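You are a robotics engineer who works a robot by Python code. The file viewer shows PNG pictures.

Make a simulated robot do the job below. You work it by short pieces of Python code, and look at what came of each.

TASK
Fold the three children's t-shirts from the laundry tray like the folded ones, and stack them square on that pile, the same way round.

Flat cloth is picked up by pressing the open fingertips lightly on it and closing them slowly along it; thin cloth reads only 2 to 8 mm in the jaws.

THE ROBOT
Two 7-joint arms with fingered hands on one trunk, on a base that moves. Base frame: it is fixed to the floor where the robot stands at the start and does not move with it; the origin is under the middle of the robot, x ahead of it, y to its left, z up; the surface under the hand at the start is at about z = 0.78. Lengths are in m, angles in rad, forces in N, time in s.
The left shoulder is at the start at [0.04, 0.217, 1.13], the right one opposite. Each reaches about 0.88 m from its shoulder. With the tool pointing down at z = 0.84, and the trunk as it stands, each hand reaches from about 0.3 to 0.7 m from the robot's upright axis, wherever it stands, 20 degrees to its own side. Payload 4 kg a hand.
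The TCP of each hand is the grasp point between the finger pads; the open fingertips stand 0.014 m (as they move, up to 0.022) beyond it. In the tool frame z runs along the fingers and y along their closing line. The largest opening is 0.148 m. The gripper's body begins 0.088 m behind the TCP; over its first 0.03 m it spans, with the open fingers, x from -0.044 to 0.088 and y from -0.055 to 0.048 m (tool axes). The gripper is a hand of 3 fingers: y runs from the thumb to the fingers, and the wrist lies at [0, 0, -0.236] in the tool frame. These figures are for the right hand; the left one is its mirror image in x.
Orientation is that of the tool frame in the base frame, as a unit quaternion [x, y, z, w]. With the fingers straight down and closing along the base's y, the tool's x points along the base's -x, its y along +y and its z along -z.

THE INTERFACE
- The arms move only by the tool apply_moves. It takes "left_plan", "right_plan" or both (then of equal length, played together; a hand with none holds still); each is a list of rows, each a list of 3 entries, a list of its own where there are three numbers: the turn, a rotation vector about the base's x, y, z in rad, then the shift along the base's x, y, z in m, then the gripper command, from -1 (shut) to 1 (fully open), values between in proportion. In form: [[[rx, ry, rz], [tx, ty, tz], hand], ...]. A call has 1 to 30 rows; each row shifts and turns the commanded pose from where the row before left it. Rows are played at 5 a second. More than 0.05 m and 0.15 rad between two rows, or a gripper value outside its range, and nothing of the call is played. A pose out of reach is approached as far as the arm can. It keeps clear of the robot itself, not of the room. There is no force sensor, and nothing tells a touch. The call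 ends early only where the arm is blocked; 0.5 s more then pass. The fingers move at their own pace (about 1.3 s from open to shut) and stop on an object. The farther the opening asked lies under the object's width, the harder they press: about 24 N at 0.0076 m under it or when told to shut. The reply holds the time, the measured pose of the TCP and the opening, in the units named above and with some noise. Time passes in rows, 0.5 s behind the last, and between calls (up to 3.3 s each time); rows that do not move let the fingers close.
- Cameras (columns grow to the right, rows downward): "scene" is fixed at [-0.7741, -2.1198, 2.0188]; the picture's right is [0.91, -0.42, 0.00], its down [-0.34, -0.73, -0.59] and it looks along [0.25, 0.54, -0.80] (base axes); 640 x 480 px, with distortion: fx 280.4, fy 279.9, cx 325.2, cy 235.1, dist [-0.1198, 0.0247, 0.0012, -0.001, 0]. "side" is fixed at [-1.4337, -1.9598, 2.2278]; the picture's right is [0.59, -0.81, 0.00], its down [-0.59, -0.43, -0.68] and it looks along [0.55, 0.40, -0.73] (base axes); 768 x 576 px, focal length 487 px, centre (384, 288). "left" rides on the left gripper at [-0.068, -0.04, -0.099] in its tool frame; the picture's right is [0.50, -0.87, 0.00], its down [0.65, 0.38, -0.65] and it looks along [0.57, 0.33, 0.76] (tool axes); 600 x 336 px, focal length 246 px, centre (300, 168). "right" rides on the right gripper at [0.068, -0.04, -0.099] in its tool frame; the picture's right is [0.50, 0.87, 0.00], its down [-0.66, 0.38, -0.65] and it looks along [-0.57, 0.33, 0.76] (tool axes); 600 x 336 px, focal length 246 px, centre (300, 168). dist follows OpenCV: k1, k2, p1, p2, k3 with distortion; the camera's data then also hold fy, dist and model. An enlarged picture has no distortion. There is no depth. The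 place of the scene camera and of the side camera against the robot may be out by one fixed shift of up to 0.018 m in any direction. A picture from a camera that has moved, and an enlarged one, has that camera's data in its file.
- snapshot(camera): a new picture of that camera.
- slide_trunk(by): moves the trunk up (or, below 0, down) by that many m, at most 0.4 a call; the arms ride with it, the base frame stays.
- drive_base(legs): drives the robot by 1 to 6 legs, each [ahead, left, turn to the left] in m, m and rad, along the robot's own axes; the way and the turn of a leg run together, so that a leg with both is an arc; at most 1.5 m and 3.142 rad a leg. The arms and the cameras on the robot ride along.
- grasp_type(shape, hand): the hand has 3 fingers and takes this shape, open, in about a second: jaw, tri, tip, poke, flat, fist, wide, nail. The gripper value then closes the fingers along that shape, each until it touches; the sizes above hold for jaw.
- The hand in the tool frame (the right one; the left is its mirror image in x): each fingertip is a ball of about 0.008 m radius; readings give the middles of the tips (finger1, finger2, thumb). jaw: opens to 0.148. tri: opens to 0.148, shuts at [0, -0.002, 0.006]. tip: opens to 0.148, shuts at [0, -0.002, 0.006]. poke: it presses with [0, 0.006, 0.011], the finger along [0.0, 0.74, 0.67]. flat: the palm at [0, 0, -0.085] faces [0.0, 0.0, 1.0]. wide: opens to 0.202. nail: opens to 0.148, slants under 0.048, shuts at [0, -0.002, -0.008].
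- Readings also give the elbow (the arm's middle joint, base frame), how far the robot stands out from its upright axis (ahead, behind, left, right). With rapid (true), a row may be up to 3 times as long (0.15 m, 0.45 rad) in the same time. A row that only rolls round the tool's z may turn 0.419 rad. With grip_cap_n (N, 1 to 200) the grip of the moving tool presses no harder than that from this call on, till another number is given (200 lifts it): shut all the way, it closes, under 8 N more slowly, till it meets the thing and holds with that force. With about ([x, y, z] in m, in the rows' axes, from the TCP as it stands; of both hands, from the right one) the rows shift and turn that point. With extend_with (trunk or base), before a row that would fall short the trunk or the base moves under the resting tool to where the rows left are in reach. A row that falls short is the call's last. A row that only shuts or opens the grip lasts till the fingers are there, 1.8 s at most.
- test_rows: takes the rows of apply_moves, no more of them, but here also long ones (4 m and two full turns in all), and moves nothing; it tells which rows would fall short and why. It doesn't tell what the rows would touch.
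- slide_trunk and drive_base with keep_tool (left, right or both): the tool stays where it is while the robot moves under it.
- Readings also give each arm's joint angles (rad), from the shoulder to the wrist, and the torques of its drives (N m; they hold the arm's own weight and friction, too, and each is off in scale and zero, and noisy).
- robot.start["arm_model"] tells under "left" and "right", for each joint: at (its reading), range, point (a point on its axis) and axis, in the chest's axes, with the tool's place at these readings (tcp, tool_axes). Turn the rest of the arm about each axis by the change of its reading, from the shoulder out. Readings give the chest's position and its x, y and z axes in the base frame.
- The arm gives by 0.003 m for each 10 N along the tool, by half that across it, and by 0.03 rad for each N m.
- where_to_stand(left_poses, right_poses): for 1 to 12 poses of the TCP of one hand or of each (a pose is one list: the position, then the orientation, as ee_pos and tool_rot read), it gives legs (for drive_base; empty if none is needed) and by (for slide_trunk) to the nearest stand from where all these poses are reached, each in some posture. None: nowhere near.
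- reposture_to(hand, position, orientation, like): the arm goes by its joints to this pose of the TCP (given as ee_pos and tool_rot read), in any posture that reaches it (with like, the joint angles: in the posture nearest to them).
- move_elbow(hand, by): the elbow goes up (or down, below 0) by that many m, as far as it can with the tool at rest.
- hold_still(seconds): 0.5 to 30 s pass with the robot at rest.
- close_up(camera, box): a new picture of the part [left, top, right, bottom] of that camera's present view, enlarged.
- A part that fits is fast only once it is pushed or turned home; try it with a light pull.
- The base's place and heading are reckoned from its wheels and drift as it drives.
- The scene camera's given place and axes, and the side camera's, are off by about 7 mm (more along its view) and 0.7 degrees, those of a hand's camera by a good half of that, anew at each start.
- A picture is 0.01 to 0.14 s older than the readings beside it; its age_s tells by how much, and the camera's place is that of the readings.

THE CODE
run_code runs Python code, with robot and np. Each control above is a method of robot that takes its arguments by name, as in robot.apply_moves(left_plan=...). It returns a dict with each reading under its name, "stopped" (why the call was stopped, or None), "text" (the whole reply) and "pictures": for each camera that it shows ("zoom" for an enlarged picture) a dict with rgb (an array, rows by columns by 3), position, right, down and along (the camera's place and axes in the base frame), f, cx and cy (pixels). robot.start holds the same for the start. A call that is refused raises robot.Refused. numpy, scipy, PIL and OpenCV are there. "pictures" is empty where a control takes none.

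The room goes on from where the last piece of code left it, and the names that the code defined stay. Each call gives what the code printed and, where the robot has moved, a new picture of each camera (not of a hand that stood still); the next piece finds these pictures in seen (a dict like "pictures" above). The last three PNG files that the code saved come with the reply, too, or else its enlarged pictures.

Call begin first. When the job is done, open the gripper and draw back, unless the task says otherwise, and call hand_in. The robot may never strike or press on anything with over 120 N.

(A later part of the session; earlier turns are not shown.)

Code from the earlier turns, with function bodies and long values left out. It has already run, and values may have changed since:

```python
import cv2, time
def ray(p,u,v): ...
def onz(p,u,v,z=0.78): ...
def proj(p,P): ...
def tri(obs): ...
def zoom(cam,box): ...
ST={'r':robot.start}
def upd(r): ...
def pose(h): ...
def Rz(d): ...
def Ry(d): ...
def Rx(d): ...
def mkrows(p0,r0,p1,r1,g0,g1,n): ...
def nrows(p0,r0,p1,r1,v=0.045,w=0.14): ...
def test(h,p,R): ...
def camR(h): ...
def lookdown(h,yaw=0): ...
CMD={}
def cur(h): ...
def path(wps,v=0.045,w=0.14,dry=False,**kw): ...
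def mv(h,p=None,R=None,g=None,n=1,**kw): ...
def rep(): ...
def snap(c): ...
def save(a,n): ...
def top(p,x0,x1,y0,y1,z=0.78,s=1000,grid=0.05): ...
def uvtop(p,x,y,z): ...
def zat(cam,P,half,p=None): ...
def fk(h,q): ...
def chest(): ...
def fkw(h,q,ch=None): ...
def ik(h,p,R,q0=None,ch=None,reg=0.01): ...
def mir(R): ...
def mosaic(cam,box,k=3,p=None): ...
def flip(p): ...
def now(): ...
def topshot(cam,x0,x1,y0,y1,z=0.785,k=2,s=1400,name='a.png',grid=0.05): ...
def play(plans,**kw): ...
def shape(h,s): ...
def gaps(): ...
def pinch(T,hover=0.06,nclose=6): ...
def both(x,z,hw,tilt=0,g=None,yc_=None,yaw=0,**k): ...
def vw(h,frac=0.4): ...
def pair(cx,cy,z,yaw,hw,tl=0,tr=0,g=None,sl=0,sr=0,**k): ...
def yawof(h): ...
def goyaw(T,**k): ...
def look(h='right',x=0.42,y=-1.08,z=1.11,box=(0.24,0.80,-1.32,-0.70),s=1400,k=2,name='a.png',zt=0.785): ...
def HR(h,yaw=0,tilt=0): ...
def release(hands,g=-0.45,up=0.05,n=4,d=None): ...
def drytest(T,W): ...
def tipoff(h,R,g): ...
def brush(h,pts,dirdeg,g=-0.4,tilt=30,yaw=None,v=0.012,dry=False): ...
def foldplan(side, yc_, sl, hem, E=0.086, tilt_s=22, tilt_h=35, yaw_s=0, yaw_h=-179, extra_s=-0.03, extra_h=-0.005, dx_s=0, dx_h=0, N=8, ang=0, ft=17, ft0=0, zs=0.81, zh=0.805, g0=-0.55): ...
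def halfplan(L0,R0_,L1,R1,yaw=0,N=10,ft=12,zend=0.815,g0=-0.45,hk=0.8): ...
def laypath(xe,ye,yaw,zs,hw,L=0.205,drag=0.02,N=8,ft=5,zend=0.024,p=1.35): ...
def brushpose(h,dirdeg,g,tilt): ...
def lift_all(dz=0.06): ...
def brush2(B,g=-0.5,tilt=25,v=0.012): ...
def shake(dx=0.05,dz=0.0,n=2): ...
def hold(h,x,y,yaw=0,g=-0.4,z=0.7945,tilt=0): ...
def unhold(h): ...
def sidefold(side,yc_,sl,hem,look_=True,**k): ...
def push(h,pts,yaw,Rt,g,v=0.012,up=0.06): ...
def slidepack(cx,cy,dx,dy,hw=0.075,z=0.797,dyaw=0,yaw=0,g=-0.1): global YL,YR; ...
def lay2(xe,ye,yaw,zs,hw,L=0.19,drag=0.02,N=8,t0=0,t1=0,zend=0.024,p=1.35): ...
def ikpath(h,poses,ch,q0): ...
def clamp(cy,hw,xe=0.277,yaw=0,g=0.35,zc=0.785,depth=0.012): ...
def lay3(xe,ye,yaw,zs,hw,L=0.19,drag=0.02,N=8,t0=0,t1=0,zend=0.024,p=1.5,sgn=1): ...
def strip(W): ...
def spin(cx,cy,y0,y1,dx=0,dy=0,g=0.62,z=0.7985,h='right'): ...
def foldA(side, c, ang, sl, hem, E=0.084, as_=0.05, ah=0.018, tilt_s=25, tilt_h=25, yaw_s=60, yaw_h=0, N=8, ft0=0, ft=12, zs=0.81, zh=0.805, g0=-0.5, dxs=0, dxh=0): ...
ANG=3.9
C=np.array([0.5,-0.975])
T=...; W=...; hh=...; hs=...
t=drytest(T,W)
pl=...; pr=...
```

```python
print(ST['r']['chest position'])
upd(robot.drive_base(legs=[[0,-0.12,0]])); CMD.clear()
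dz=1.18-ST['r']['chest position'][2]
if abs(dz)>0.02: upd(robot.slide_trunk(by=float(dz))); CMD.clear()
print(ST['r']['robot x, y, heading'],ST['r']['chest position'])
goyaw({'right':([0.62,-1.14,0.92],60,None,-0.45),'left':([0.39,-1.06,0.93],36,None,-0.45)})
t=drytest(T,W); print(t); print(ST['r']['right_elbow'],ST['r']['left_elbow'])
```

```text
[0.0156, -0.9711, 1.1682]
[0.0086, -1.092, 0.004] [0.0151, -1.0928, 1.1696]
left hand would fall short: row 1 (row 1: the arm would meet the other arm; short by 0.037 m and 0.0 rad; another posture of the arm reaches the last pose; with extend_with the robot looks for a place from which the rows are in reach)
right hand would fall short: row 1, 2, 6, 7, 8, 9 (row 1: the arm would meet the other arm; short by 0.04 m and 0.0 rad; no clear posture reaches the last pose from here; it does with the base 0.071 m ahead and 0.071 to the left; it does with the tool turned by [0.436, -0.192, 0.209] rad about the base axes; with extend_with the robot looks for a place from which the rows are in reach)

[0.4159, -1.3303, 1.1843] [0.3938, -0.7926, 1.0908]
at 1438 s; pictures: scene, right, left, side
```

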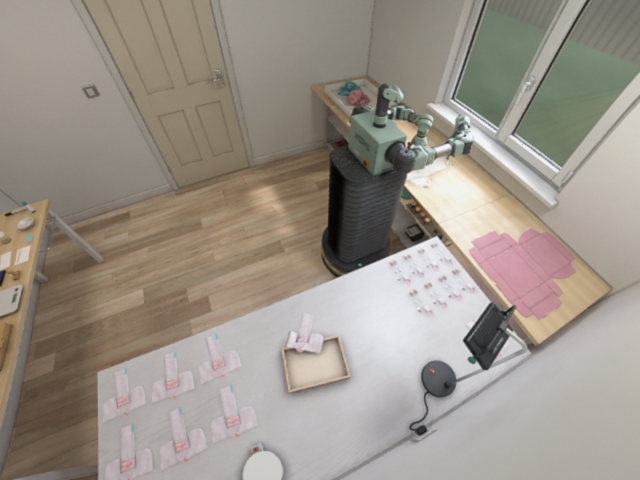

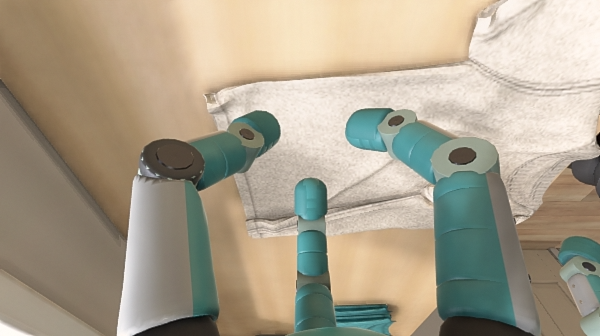

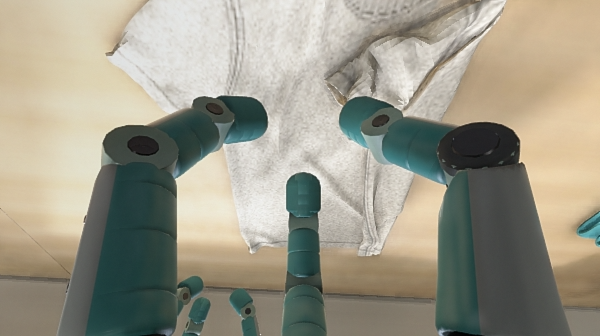

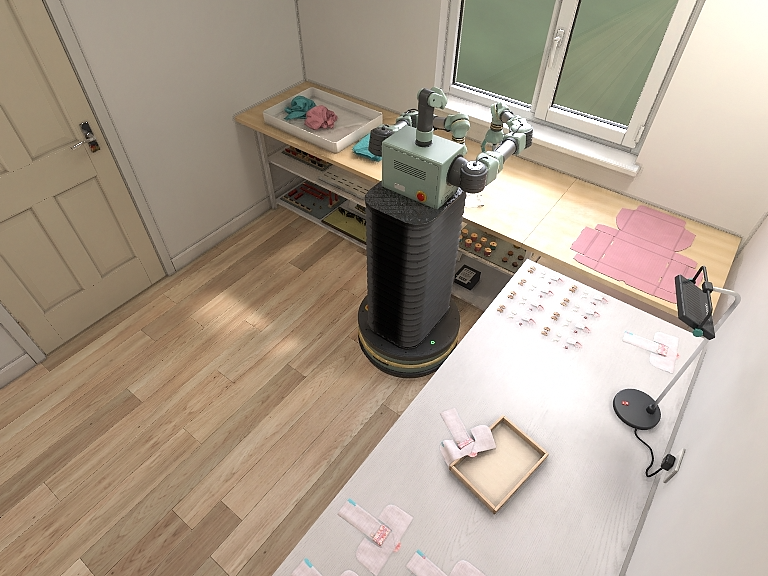

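```python
upd(robot.drive_base(legs=[[0,0.11,0]])); CMD.clear()
print(ST['r']['robot x, y, heading'],ST['r']['chest position'])
goyaw({'right':([0.58,-1.36,0.95],60,None,-0.45),'left':([0.41,-1.10,0.90],36,None,-0.45)})
T,W,hs,hh,ys,yh,n=foldA(-1,C,ANG,(0.418,-1.190),(0.660,-1.099),E=0.082,ft0=0,tilt_h=25,ft=14,as_=0.0,ah=0.014,yaw_s=-36,yaw_h=60,g0=-0.45,zs=0.822,dxs=-0.005)
RS=Rx(-25)*HR('left',36)
for w in W: w['left']=(w['left'][0],RS,None)
seq=[{'left':(np.array(T['left'][0]),T['left'][1],None)},{'left':([0.418,-1.186,0.812],RS,None)},{'right':([0.66,-1.099,0.855],T['right'][1],None)},{'right':(np.array(T['right'][0]),T['right'][1],None)}]+[{k:v for k,v in w.items() if k!='n'} for w in W]
print(path(seq,dry=True,v=0.2,w=0.6)[:900])
pl=snap('left'); save(top(pl,0.30,0.55,-1.30,-1.05,0.785,3000,0.02),'a.png')
```

```text
[0.0088, -0.981, -0.0] [0.0134, -0.9772, 1.1703]
every row is in reach
left fingertips at the last pose, as now bent (base frame): [[0.384, -0.964, 0.826], [0.423, -0.938, 0.814], [0.378, -0.921, 0.806]]
right fingertips at the last pose, as now bent (base frame): [[0.63, -1.027, 0.801], [0.654, -0.986, 0.789], [0.678, -1.022, 0.812]]
at 1443 s; pictures: scene, right, left, side, a.png
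```

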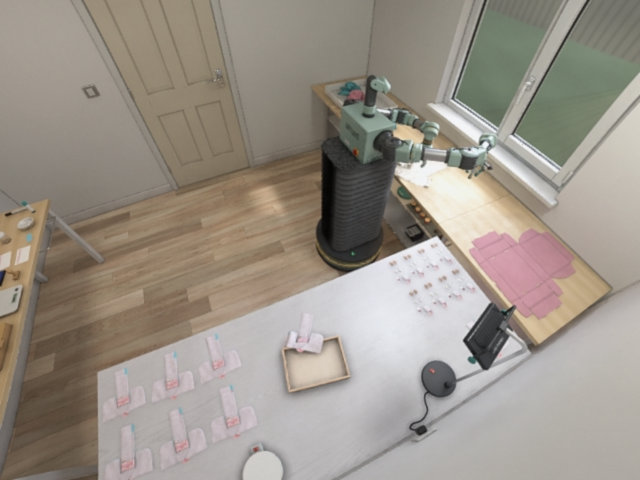

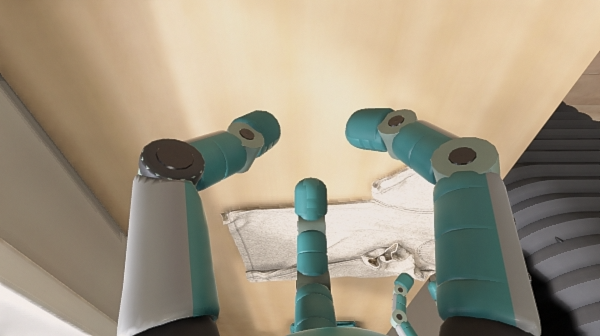

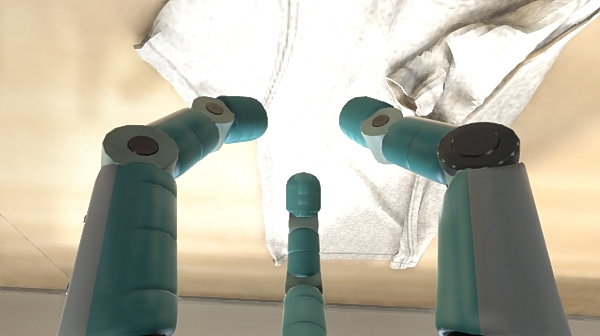

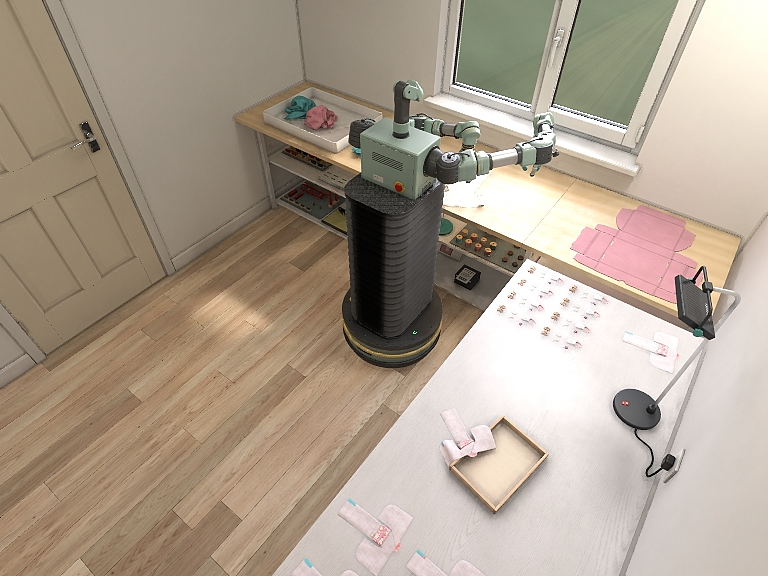

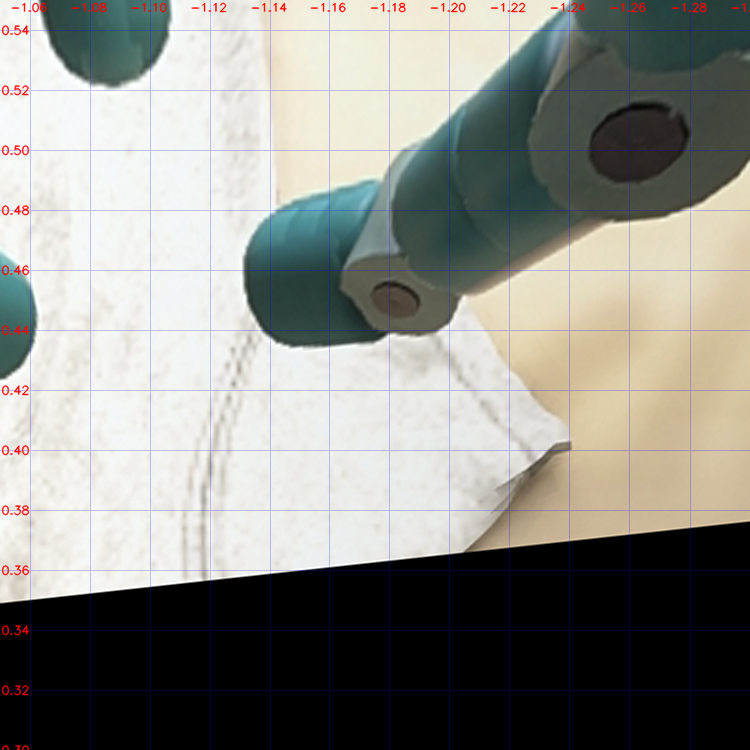

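```python
C=np.array([0.5,-0.978])
T,W,hs,hh,ys,yh,n=foldA(-1,C,ANG,(0.416,-1.196),(0.660,-1.102),E=0.082,ft0=0,tilt_h=25,ft=14,as_=0.005,ah=0.014,yaw_s=-36,yaw_h=60,g0=-0.45,zs=0.822,dxs=-0.005)
for w in W: w['left']=(w['left'][0],RS,None)
pinch({'left':T['left']},nclose=8)
path([{'left':([0.416,-1.194,0.812],RS,None),'n':4}]); print(gaps())
if gaps()[0]>0.008:
    ok=pinch({'right':T['right']},nclose=8)
    if ok:
        path(W[:2]); print(gaps())
        if min(gaps())>0.008:
            path(W[2:]); print(gaps(),np.round(W[-1][hs][0],3),np.round(W[-1][hh][0],3))
            pr=snap('right'); pl=snap('left')
            save(np.hstack([top(pl,0.24,0.76,-1.17,-0.90,0.80,1500),top(pr,0.24,0.76,-1.17,-0.90,0.79,1500)]),'a.png')
            save(zoom('scene',[390,120,480,190]),'c.png'); print(pl['position'],pr['position'])
print(now())
```

```text
pinch {'left': ([0.4151, -1.1982, 0.7946], 0.0175)}
(0.0167, 0.0411)
pinch {'right': ([0.6594, -1.1029, 0.7975], 0.0169)}
(0.0163, 0.0169)
(0.0163, 0.0165) [ 0.394 -0.942  0.822] [ 0.654 -1.011  0.805]
[ 0.3145 -0.9108  0.9159] [ 0.6279 -1.0416  0.9274]
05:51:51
at 1463 s; pictures: scene, right, left, side, a.png, c.png
```

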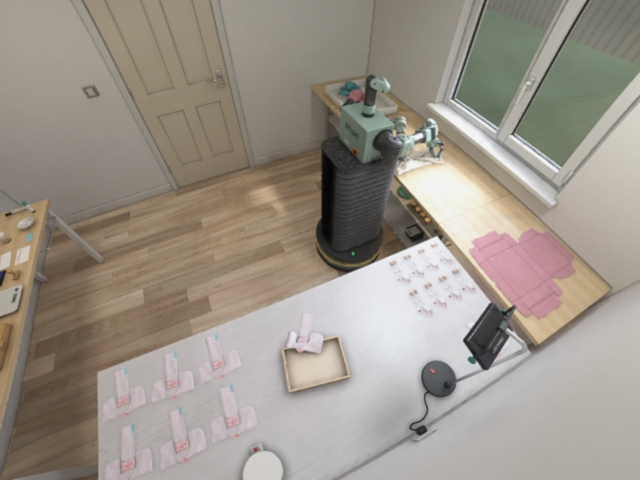

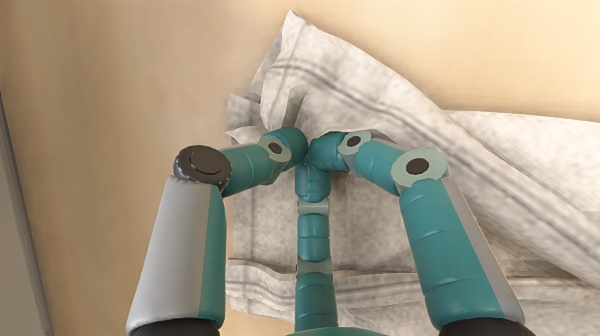

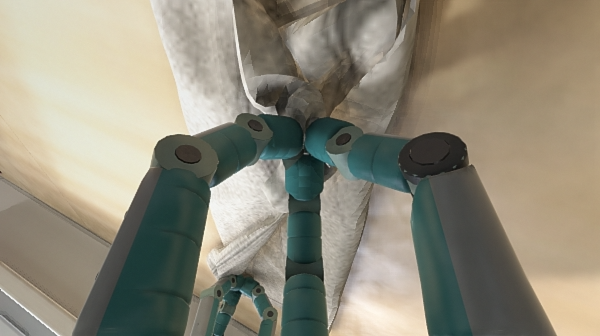

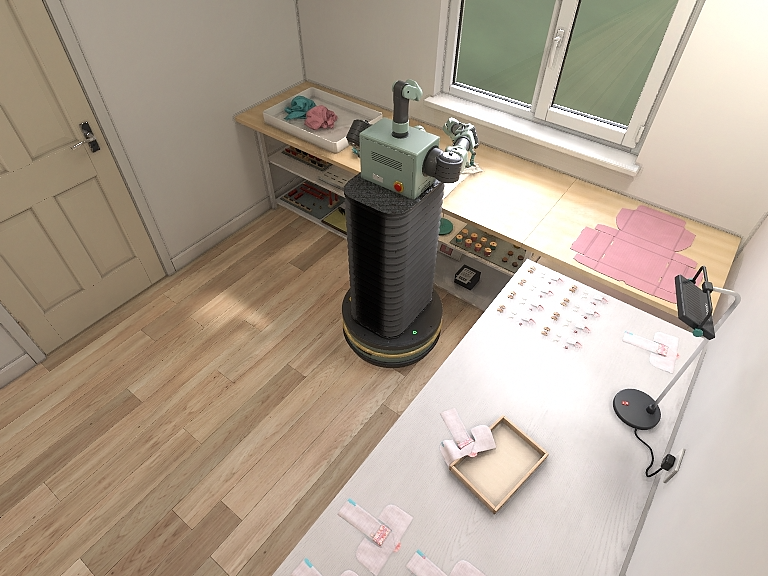

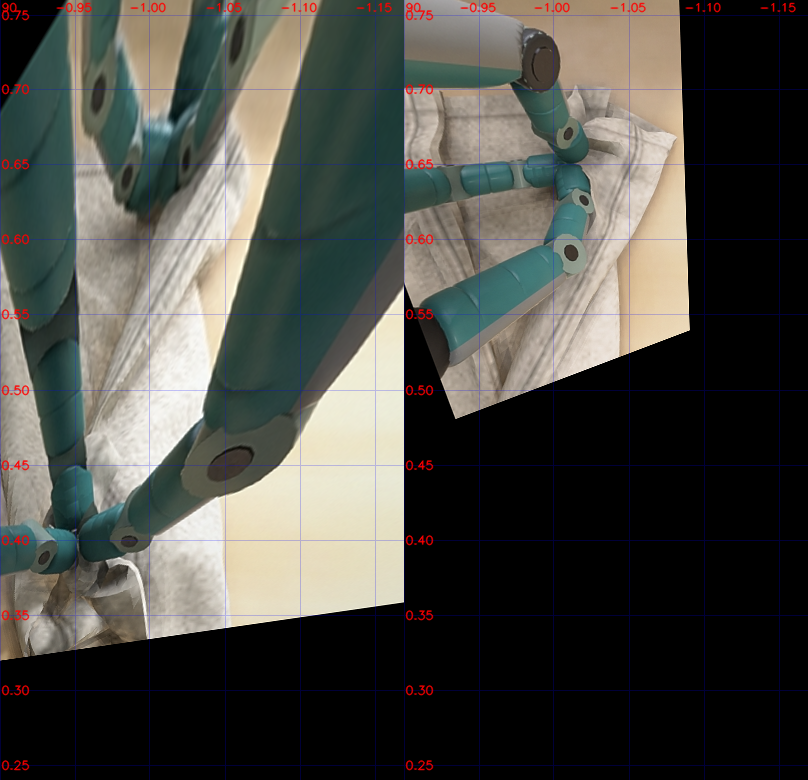

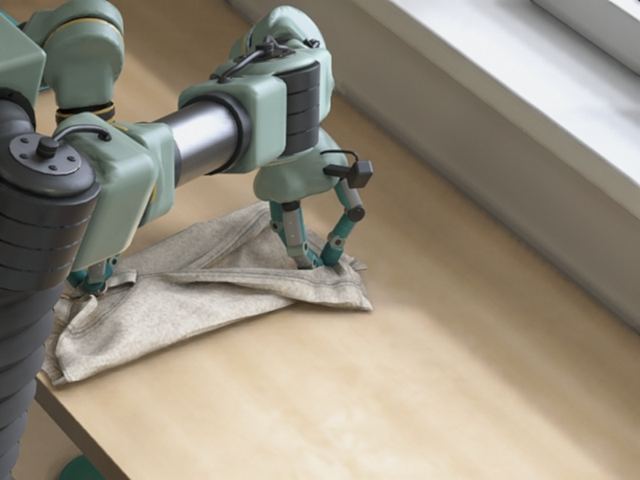

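```python
release(['left','right'],g=-0.5,up=0.05,d={'right':[-0.005,0.02,0],'left':[0,0.012,0]})
save(np.vstack([snap('left')['rgb'],snap('right')['rgb']]),'b.png')
path([{'left':([0.40,-0.80,0.95],HR('left',0),None),'right':([0.58,-1.10,0.95],HR('right',30),None)}])
m=look(x=0.41,y=-1.05,box=(0.22,0.78,-1.20,-0.76),s=1700); print(now())
```

```text
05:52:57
at 1472 s; pictures: scene, right, left, side, b.png, a.png
```

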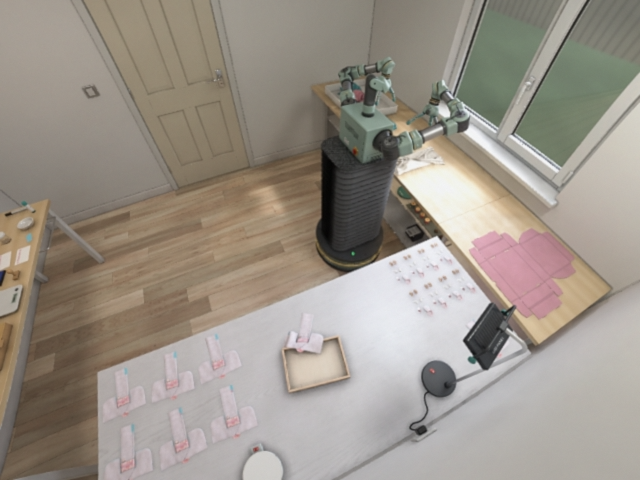

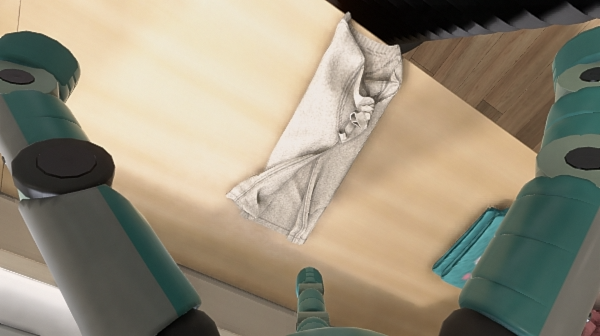

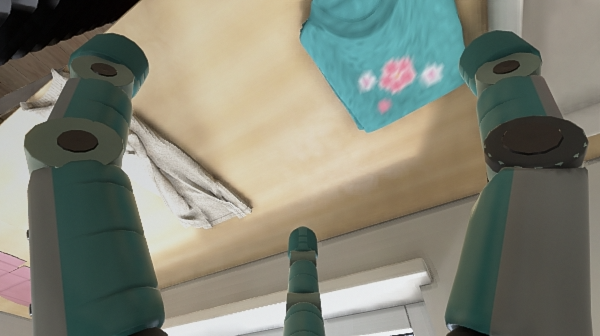

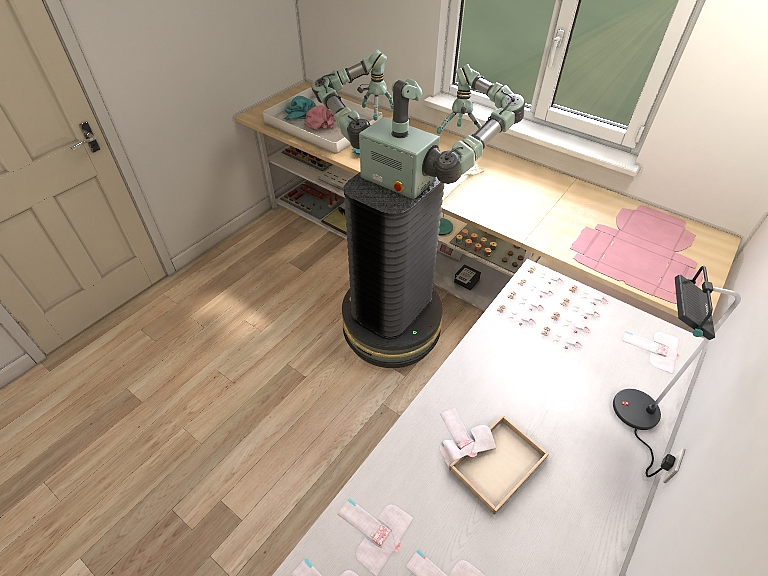

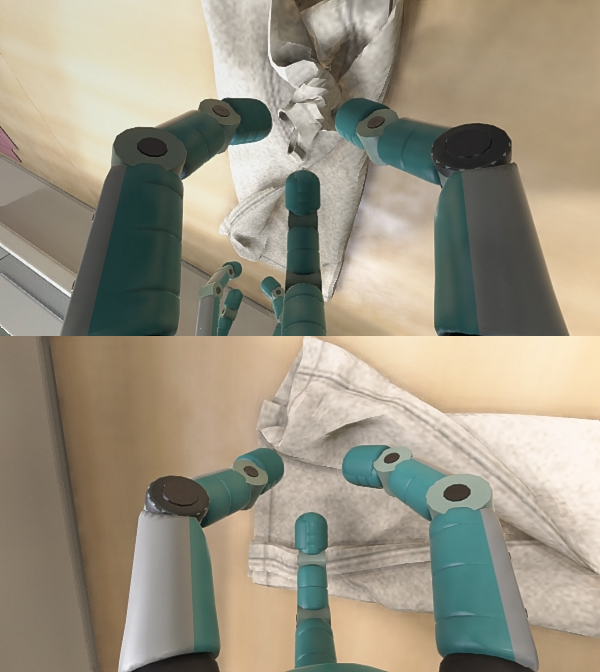

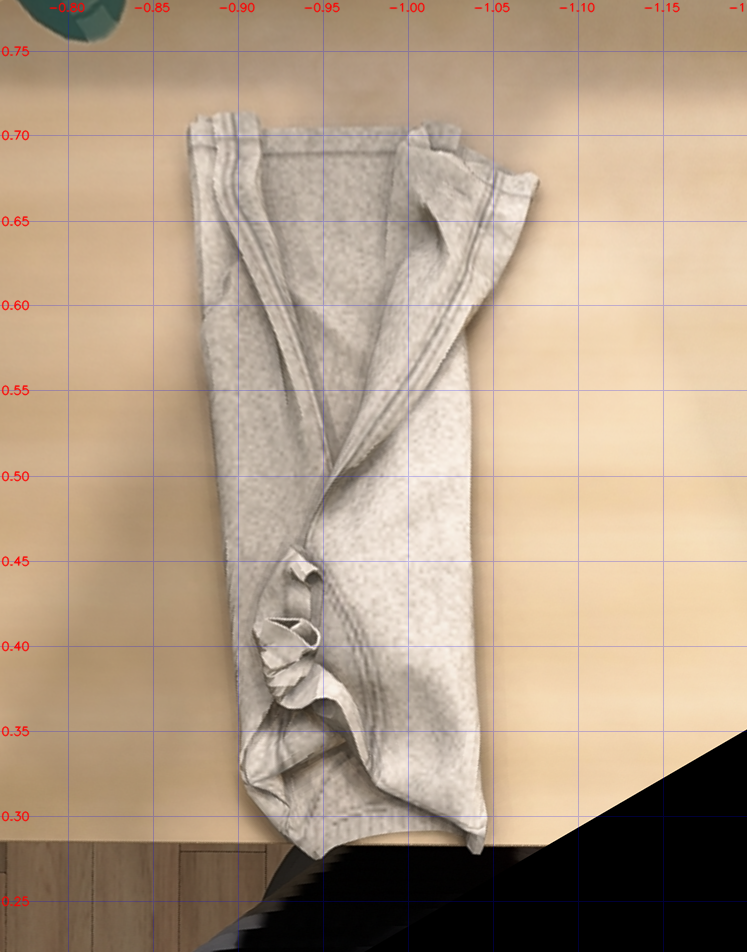

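```python
shape('right','jaw')
goyaw({'right':([0.60,-1.16,0.88],30,None,1),'left':([0.37,-0.84,0.89],0,None,1)})
pr=snap('right'); pl=snap('left')
z1=zat('right',[0.66,-1.04,0.79],0.06,pr); z2=zat('left',[0.38,-0.95,0.80],0.07,pl)
save(np.vstack([z1['rgb'],z2['rgb']]),'b.png')
save(top(pr,0.56,0.76,-1.12,-0.92,0.785,3500,0.02),'a.png'); print(pr['position'],m['position'])
```

```text
[ 0.5585 -1.2311  0.981 ] [ 0.3673 -1.0737  1.229 ]
at 1476 s; pictures: scene, right, left, side, b.png, a.png
```

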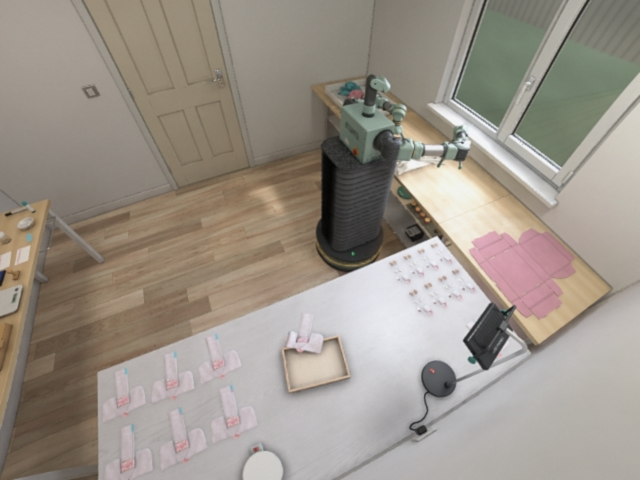

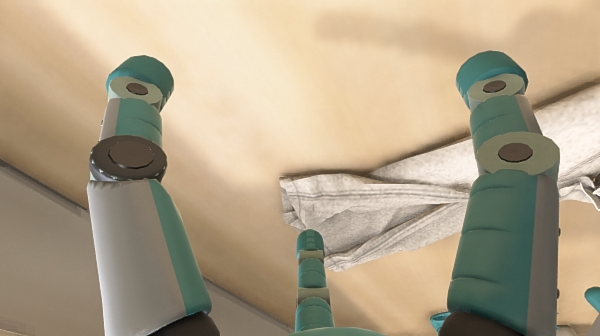

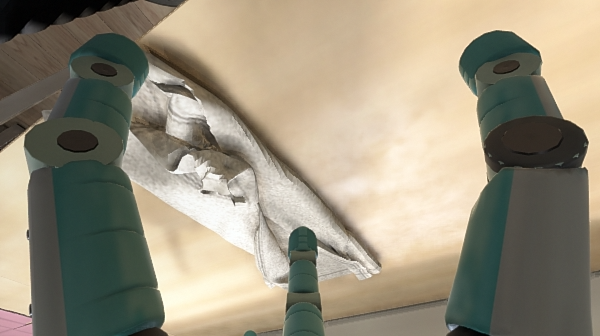

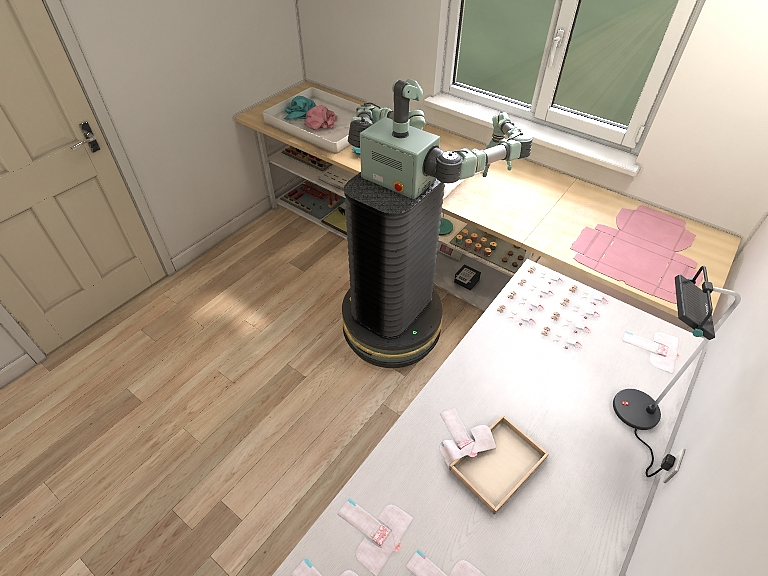

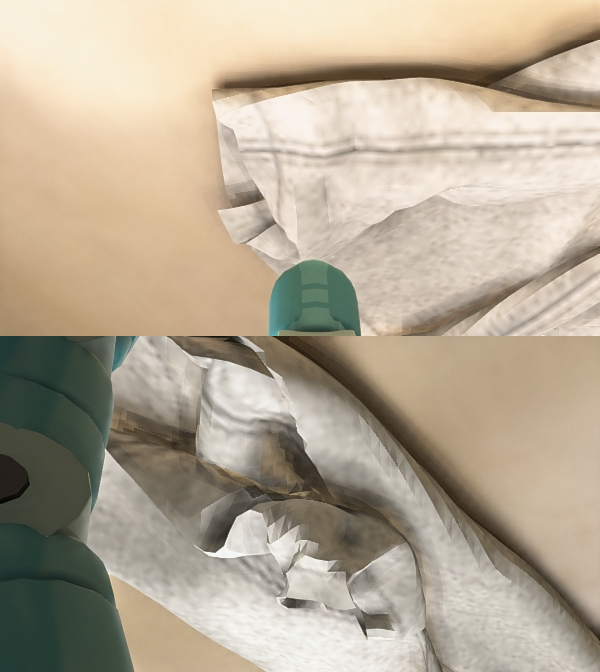

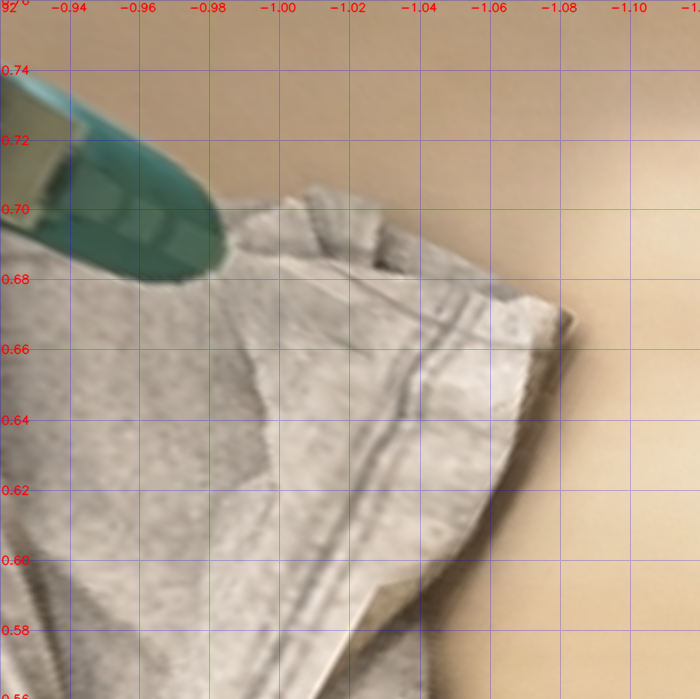

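```python
def mo(x,y,z=0.785,mm=None):
    mm=mm or m; u,v=proj(mm,[x,y,z]); return (mm,u,v)
print(tri([mo(0.445,-0.94),(z2,380,300)]))
print(tri([mo(0.412,-0.93),(z2,315,265)]))
print(tri([mo(0.365,-0.935),(z2,215,215)]))
print(tri([mo(0.375,-0.925),(z2,255,178)]))
a=zat('right',[0.38,-0.95,0.80],0.07); 
p=snap('side'); u,v=proj(p,[0.38,-0.95,0.8]); print(u,v)
save(np.vstack([a['rgb'],cv2.resize(z2['rgb'],(600,336))]),'b.png')
```

```text
(array([ 0.438 , -0.9518,  0.8232]), array([0.0004, 0.0004]))
(array([ 0.4037, -0.948 ,  0.8357]), array([0.0035, 0.0035]))
(array([ 0.3637, -0.9536,  0.8425]), array([0.0017, 0.0017]))
(array([ 0.3686, -0.9418,  0.8293]), array([0.0059, 0.0059]))
434.396148564442 183.3679557518979
at 1476 s; pictures: b.png
```

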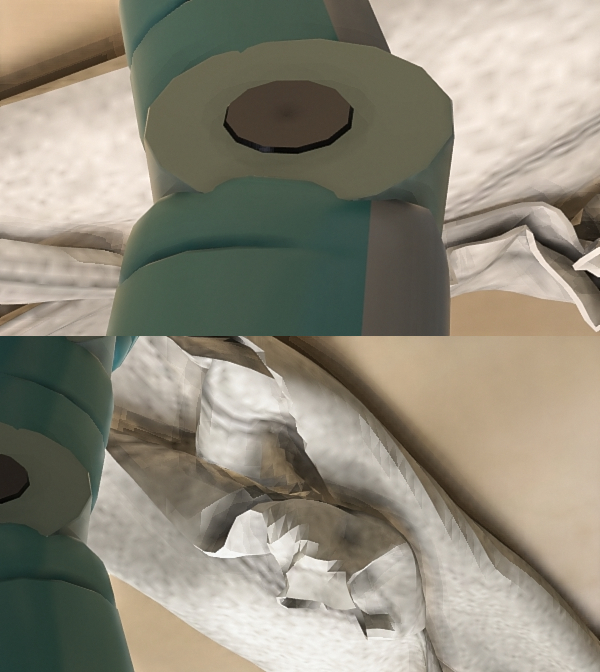

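```python
goyaw({'right':([0.62,-1.12,0.88],0,None,-0.55),'left':([0.39,-0.95,0.90],0,None,-0.3)})
path([{'left':([0.392,-0.951,0.826],HR('left',0),-0.3),'v':0.025},{'left':(None,None,-1),'n':6},{'left':(None,None,-1),'n':1}])
pinch({'right':([0.655,-1.054,0.7955],HR('right',0),-0.53)},nclose=8)
path([{'left':([0.395,-0.985,0.875],Rx(-15)*HR('left',0),None),'right':([0.658,-1.06,0.825],None,None),'v':0.02}]); print(gaps())
save(zoom('scene',[390,120,480,190]),'c.png')
```

```text
pinch {'right': ([0.6536, -1.0549, 0.7954], 0.0152)}
(0.0182, 0.0142)
at 1489 s; pictures: scene, right, left, side, c.png
```

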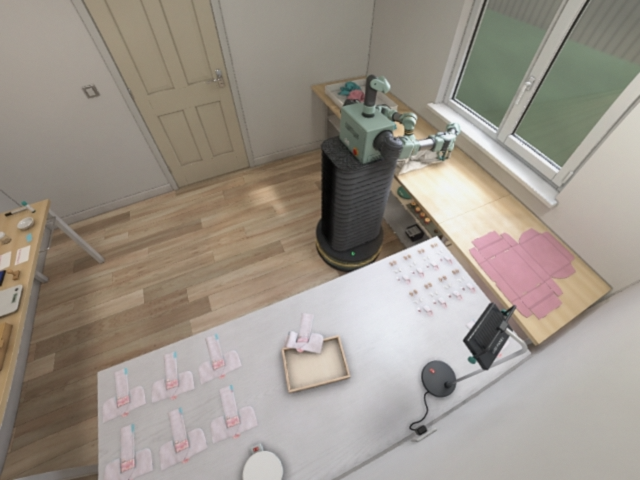

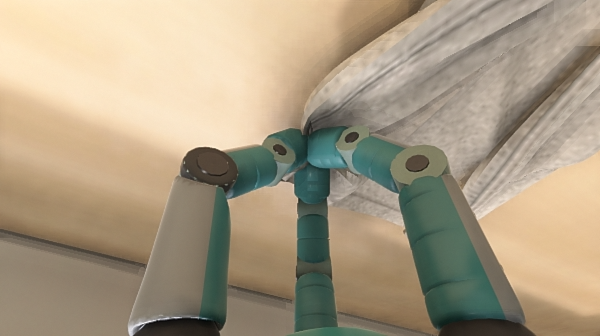

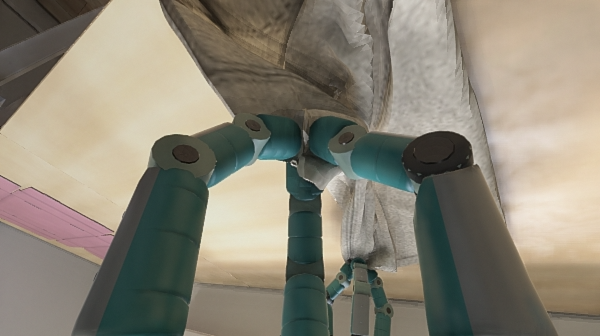

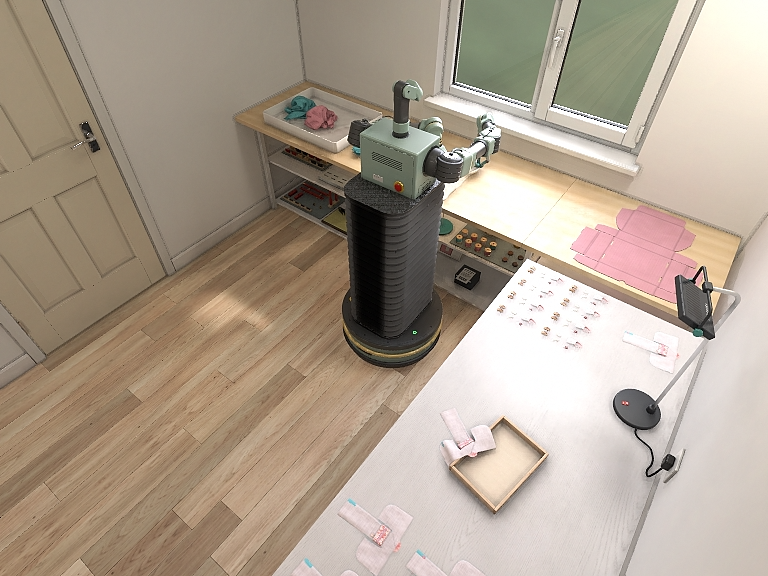

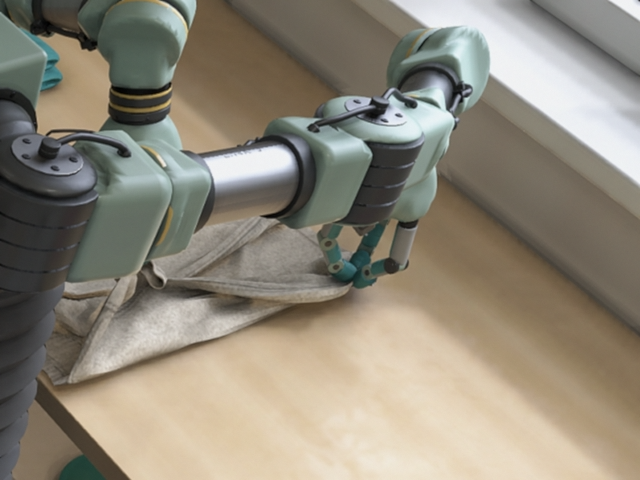

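```python
RS=Rx(-20)*HR('left',0)
W=[{'left':([0.402,-1.05,0.905],RS,None),'right':([0.662,-1.075,0.83],None,None),'v':0.025},{'left':([0.41,-1.13,0.875],RS,None),'right':([0.666,-1.09,0.815],None,None),'v':0.025},{'left':([0.415,-1.178,0.815],RS,None),'right':([0.667,-1.096,0.805],None,None),'v':0.02}]
t=path(W,dry=True); print(t[:300])
if 'short' not in t:
    path(W); print(gaps())
    save(zoom('scene',[390,120,480,190]),'c.png')
    pr=snap('right'); pl=snap('left')
    save(np.hstack([top(pl,0.24,0.76,-1.25,-0.88,0.79,1300),top(pr,0.24,0.76,-1.25,-0.88,0.79,1300)]),'a.png')
print(now())
```

```text
every row is in reach
left fingertips at the last pose, as now bent (base frame): [[0.405, -1.185, 0.814], [0.422, -1.183, 0.814], [0.414, -1.17, 0.808]]
right fingertips at the last pose, as now bent (base frame): [[0.659, -1.096, 0.804], [0.674, -1.093, 0.802], [0.666, -1.107, 0.802]]
(0.0181, 0.0141)
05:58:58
at 1493 s; pictures: scene, right, left, side, c.png, a.png
```

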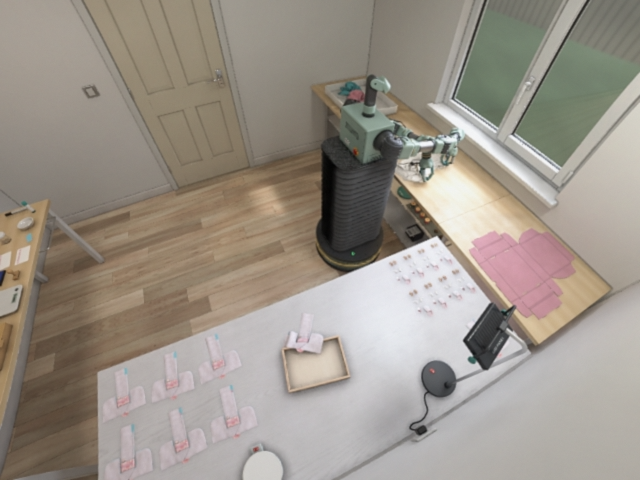

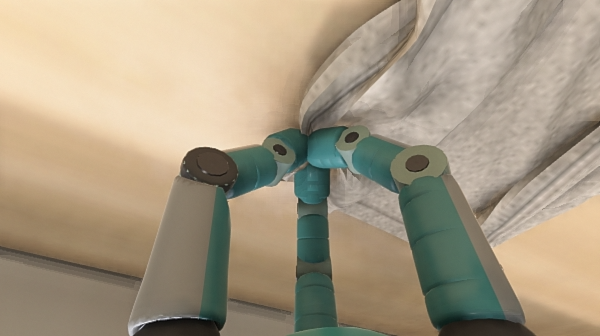

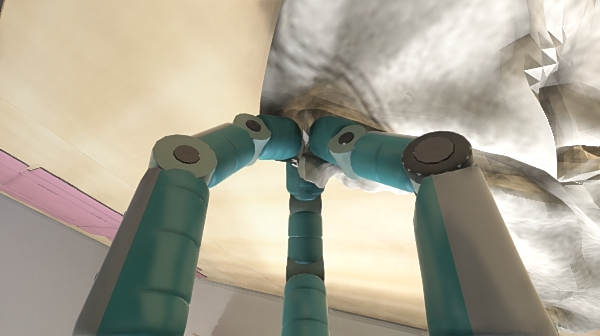

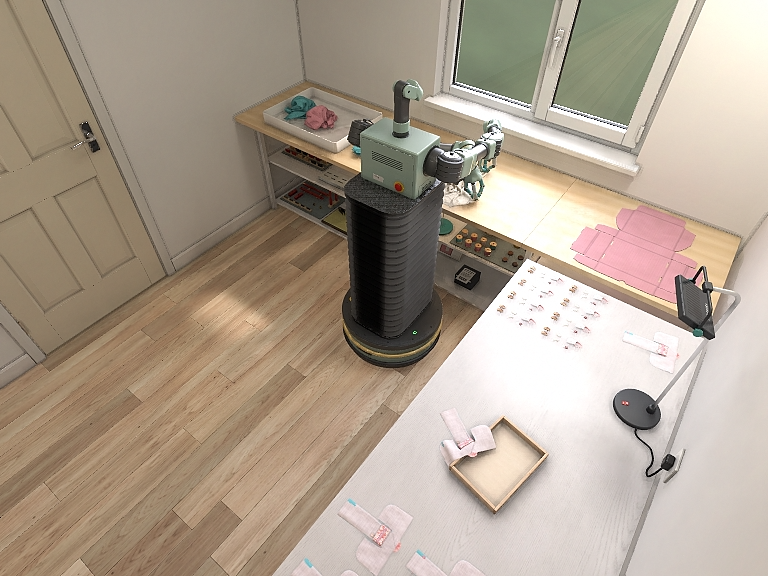

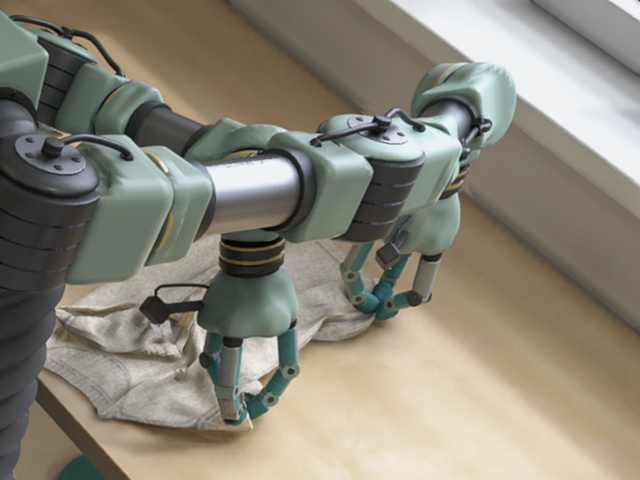

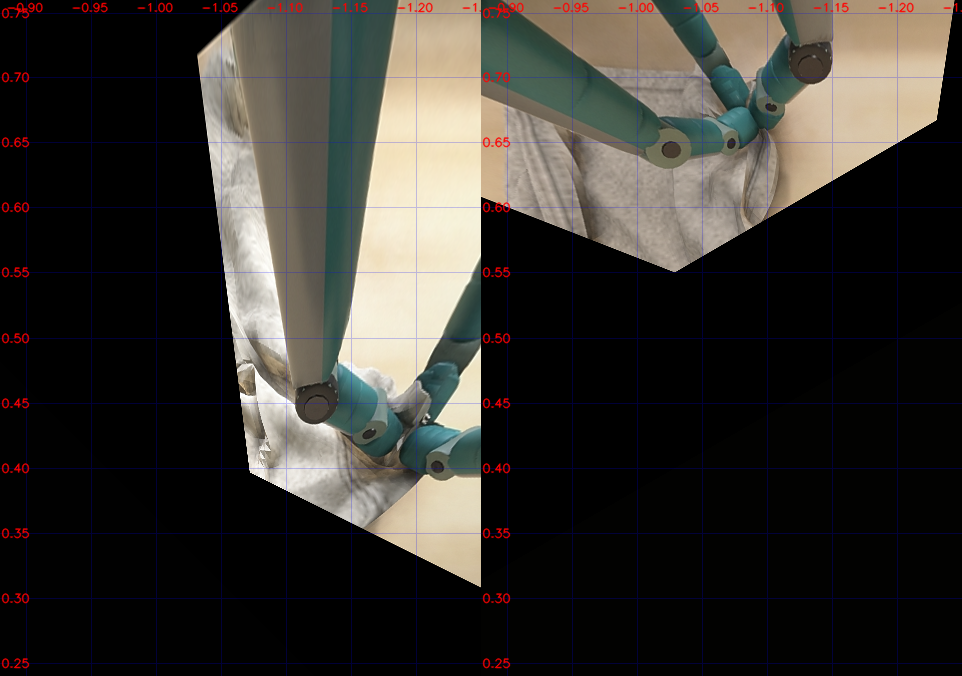

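```python
def spread(T,g=-0.2,n=7,up=0.05,d=None):
    """T: hand->(pos,R): press lightly, open the fingers along the cloth, lift"""
    path([{**{h:(p,R,None) for h,(p,R) in T.items()},'v':0.012},{**{h:(None,None,g) for h in T},'n':n},{**{h:(None,None,g) for h in T},'n':2},
          {**{h:(np.array(p)+[0,0,up]+np.array((d or {}).get(h,[0,0,0])),None,g) for h,(p,R) in T.items()},'v':0.02}])
spread({'right':([0.665,-1.096,0.7975],HR('right',0))},g=-0.3,d={'right':[-0.005,0,0]})
path([{'right':([0.58,-1.36,0.95],None,None)}])
spread({'left':([0.415,-1.182,0.7985],HR('left',0))},g=-0.05)
path([{'left':([0.40,-0.85,0.95],HR('left',0),None)}])
m=look(x=0.41,y=-1.08,box=(0.22,0.78,-1.30,-0.78),s=1700); print(now())
```

```text
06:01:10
at 1510 s; pictures: scene, right, left, side, a.png
```

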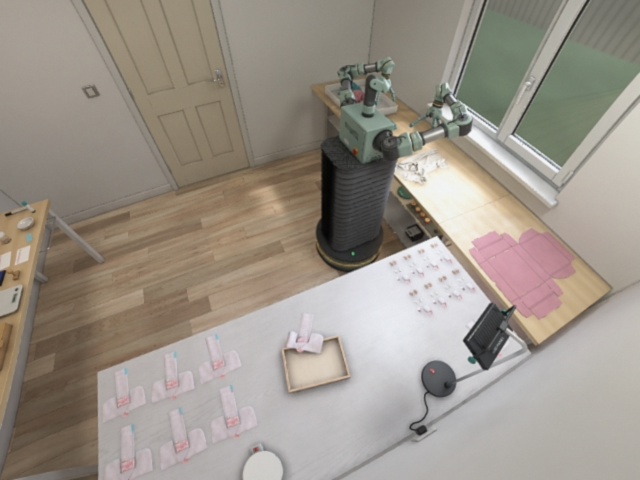

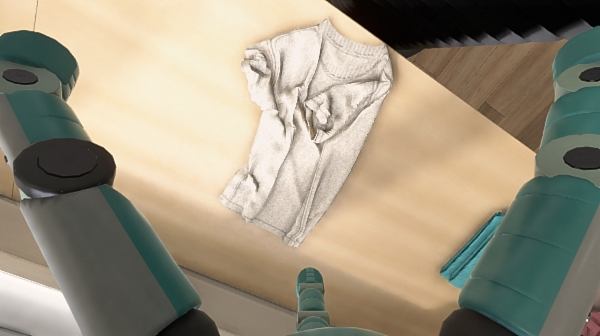

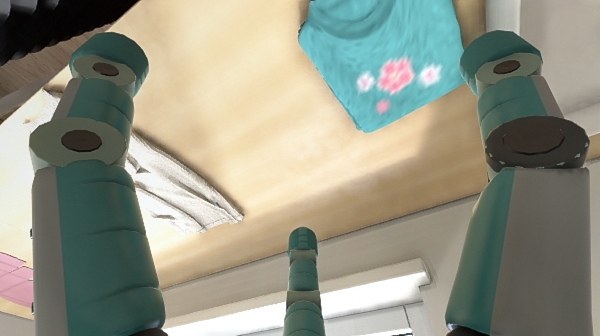

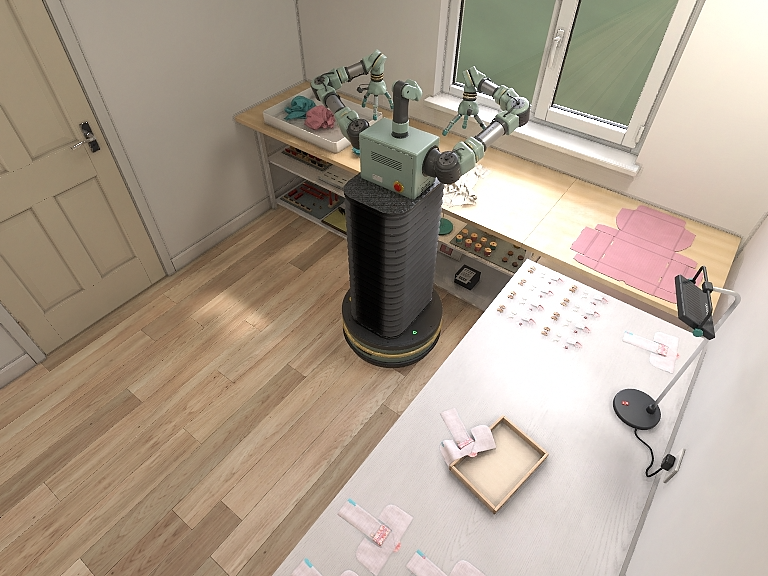

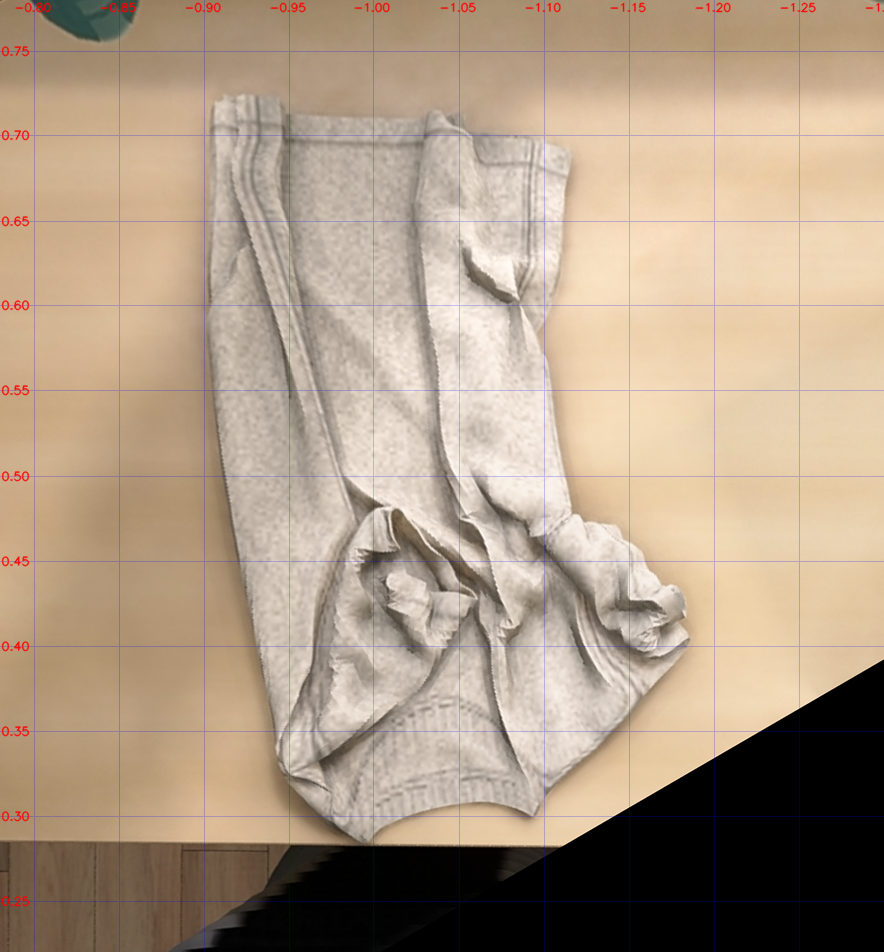

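```python
shape('right','jaw')
hold('right',0.660,-1.085,yaw=0,g=-0.5)
brush2({'left':([[0.672,-0.955,0.789],[0.672,-0.935,0.7875],[0.675,-0.86,0.786],[0.675,-0.80,0.786]],90)},g=-0.55,tilt=20)
unhold('right')
m=look(x=0.43,y=-1.06,box=(0.22,0.78,-1.25,-0.73),s=1700); print(now())
```

```text
!! ['left hand out of reach, approached as far as the arm can: row 3 (row 3: the arm is stretched; short by 0.009 m and 0.0 rad)']
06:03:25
at 1534 s; pictures: scene, right, side, a.png
```

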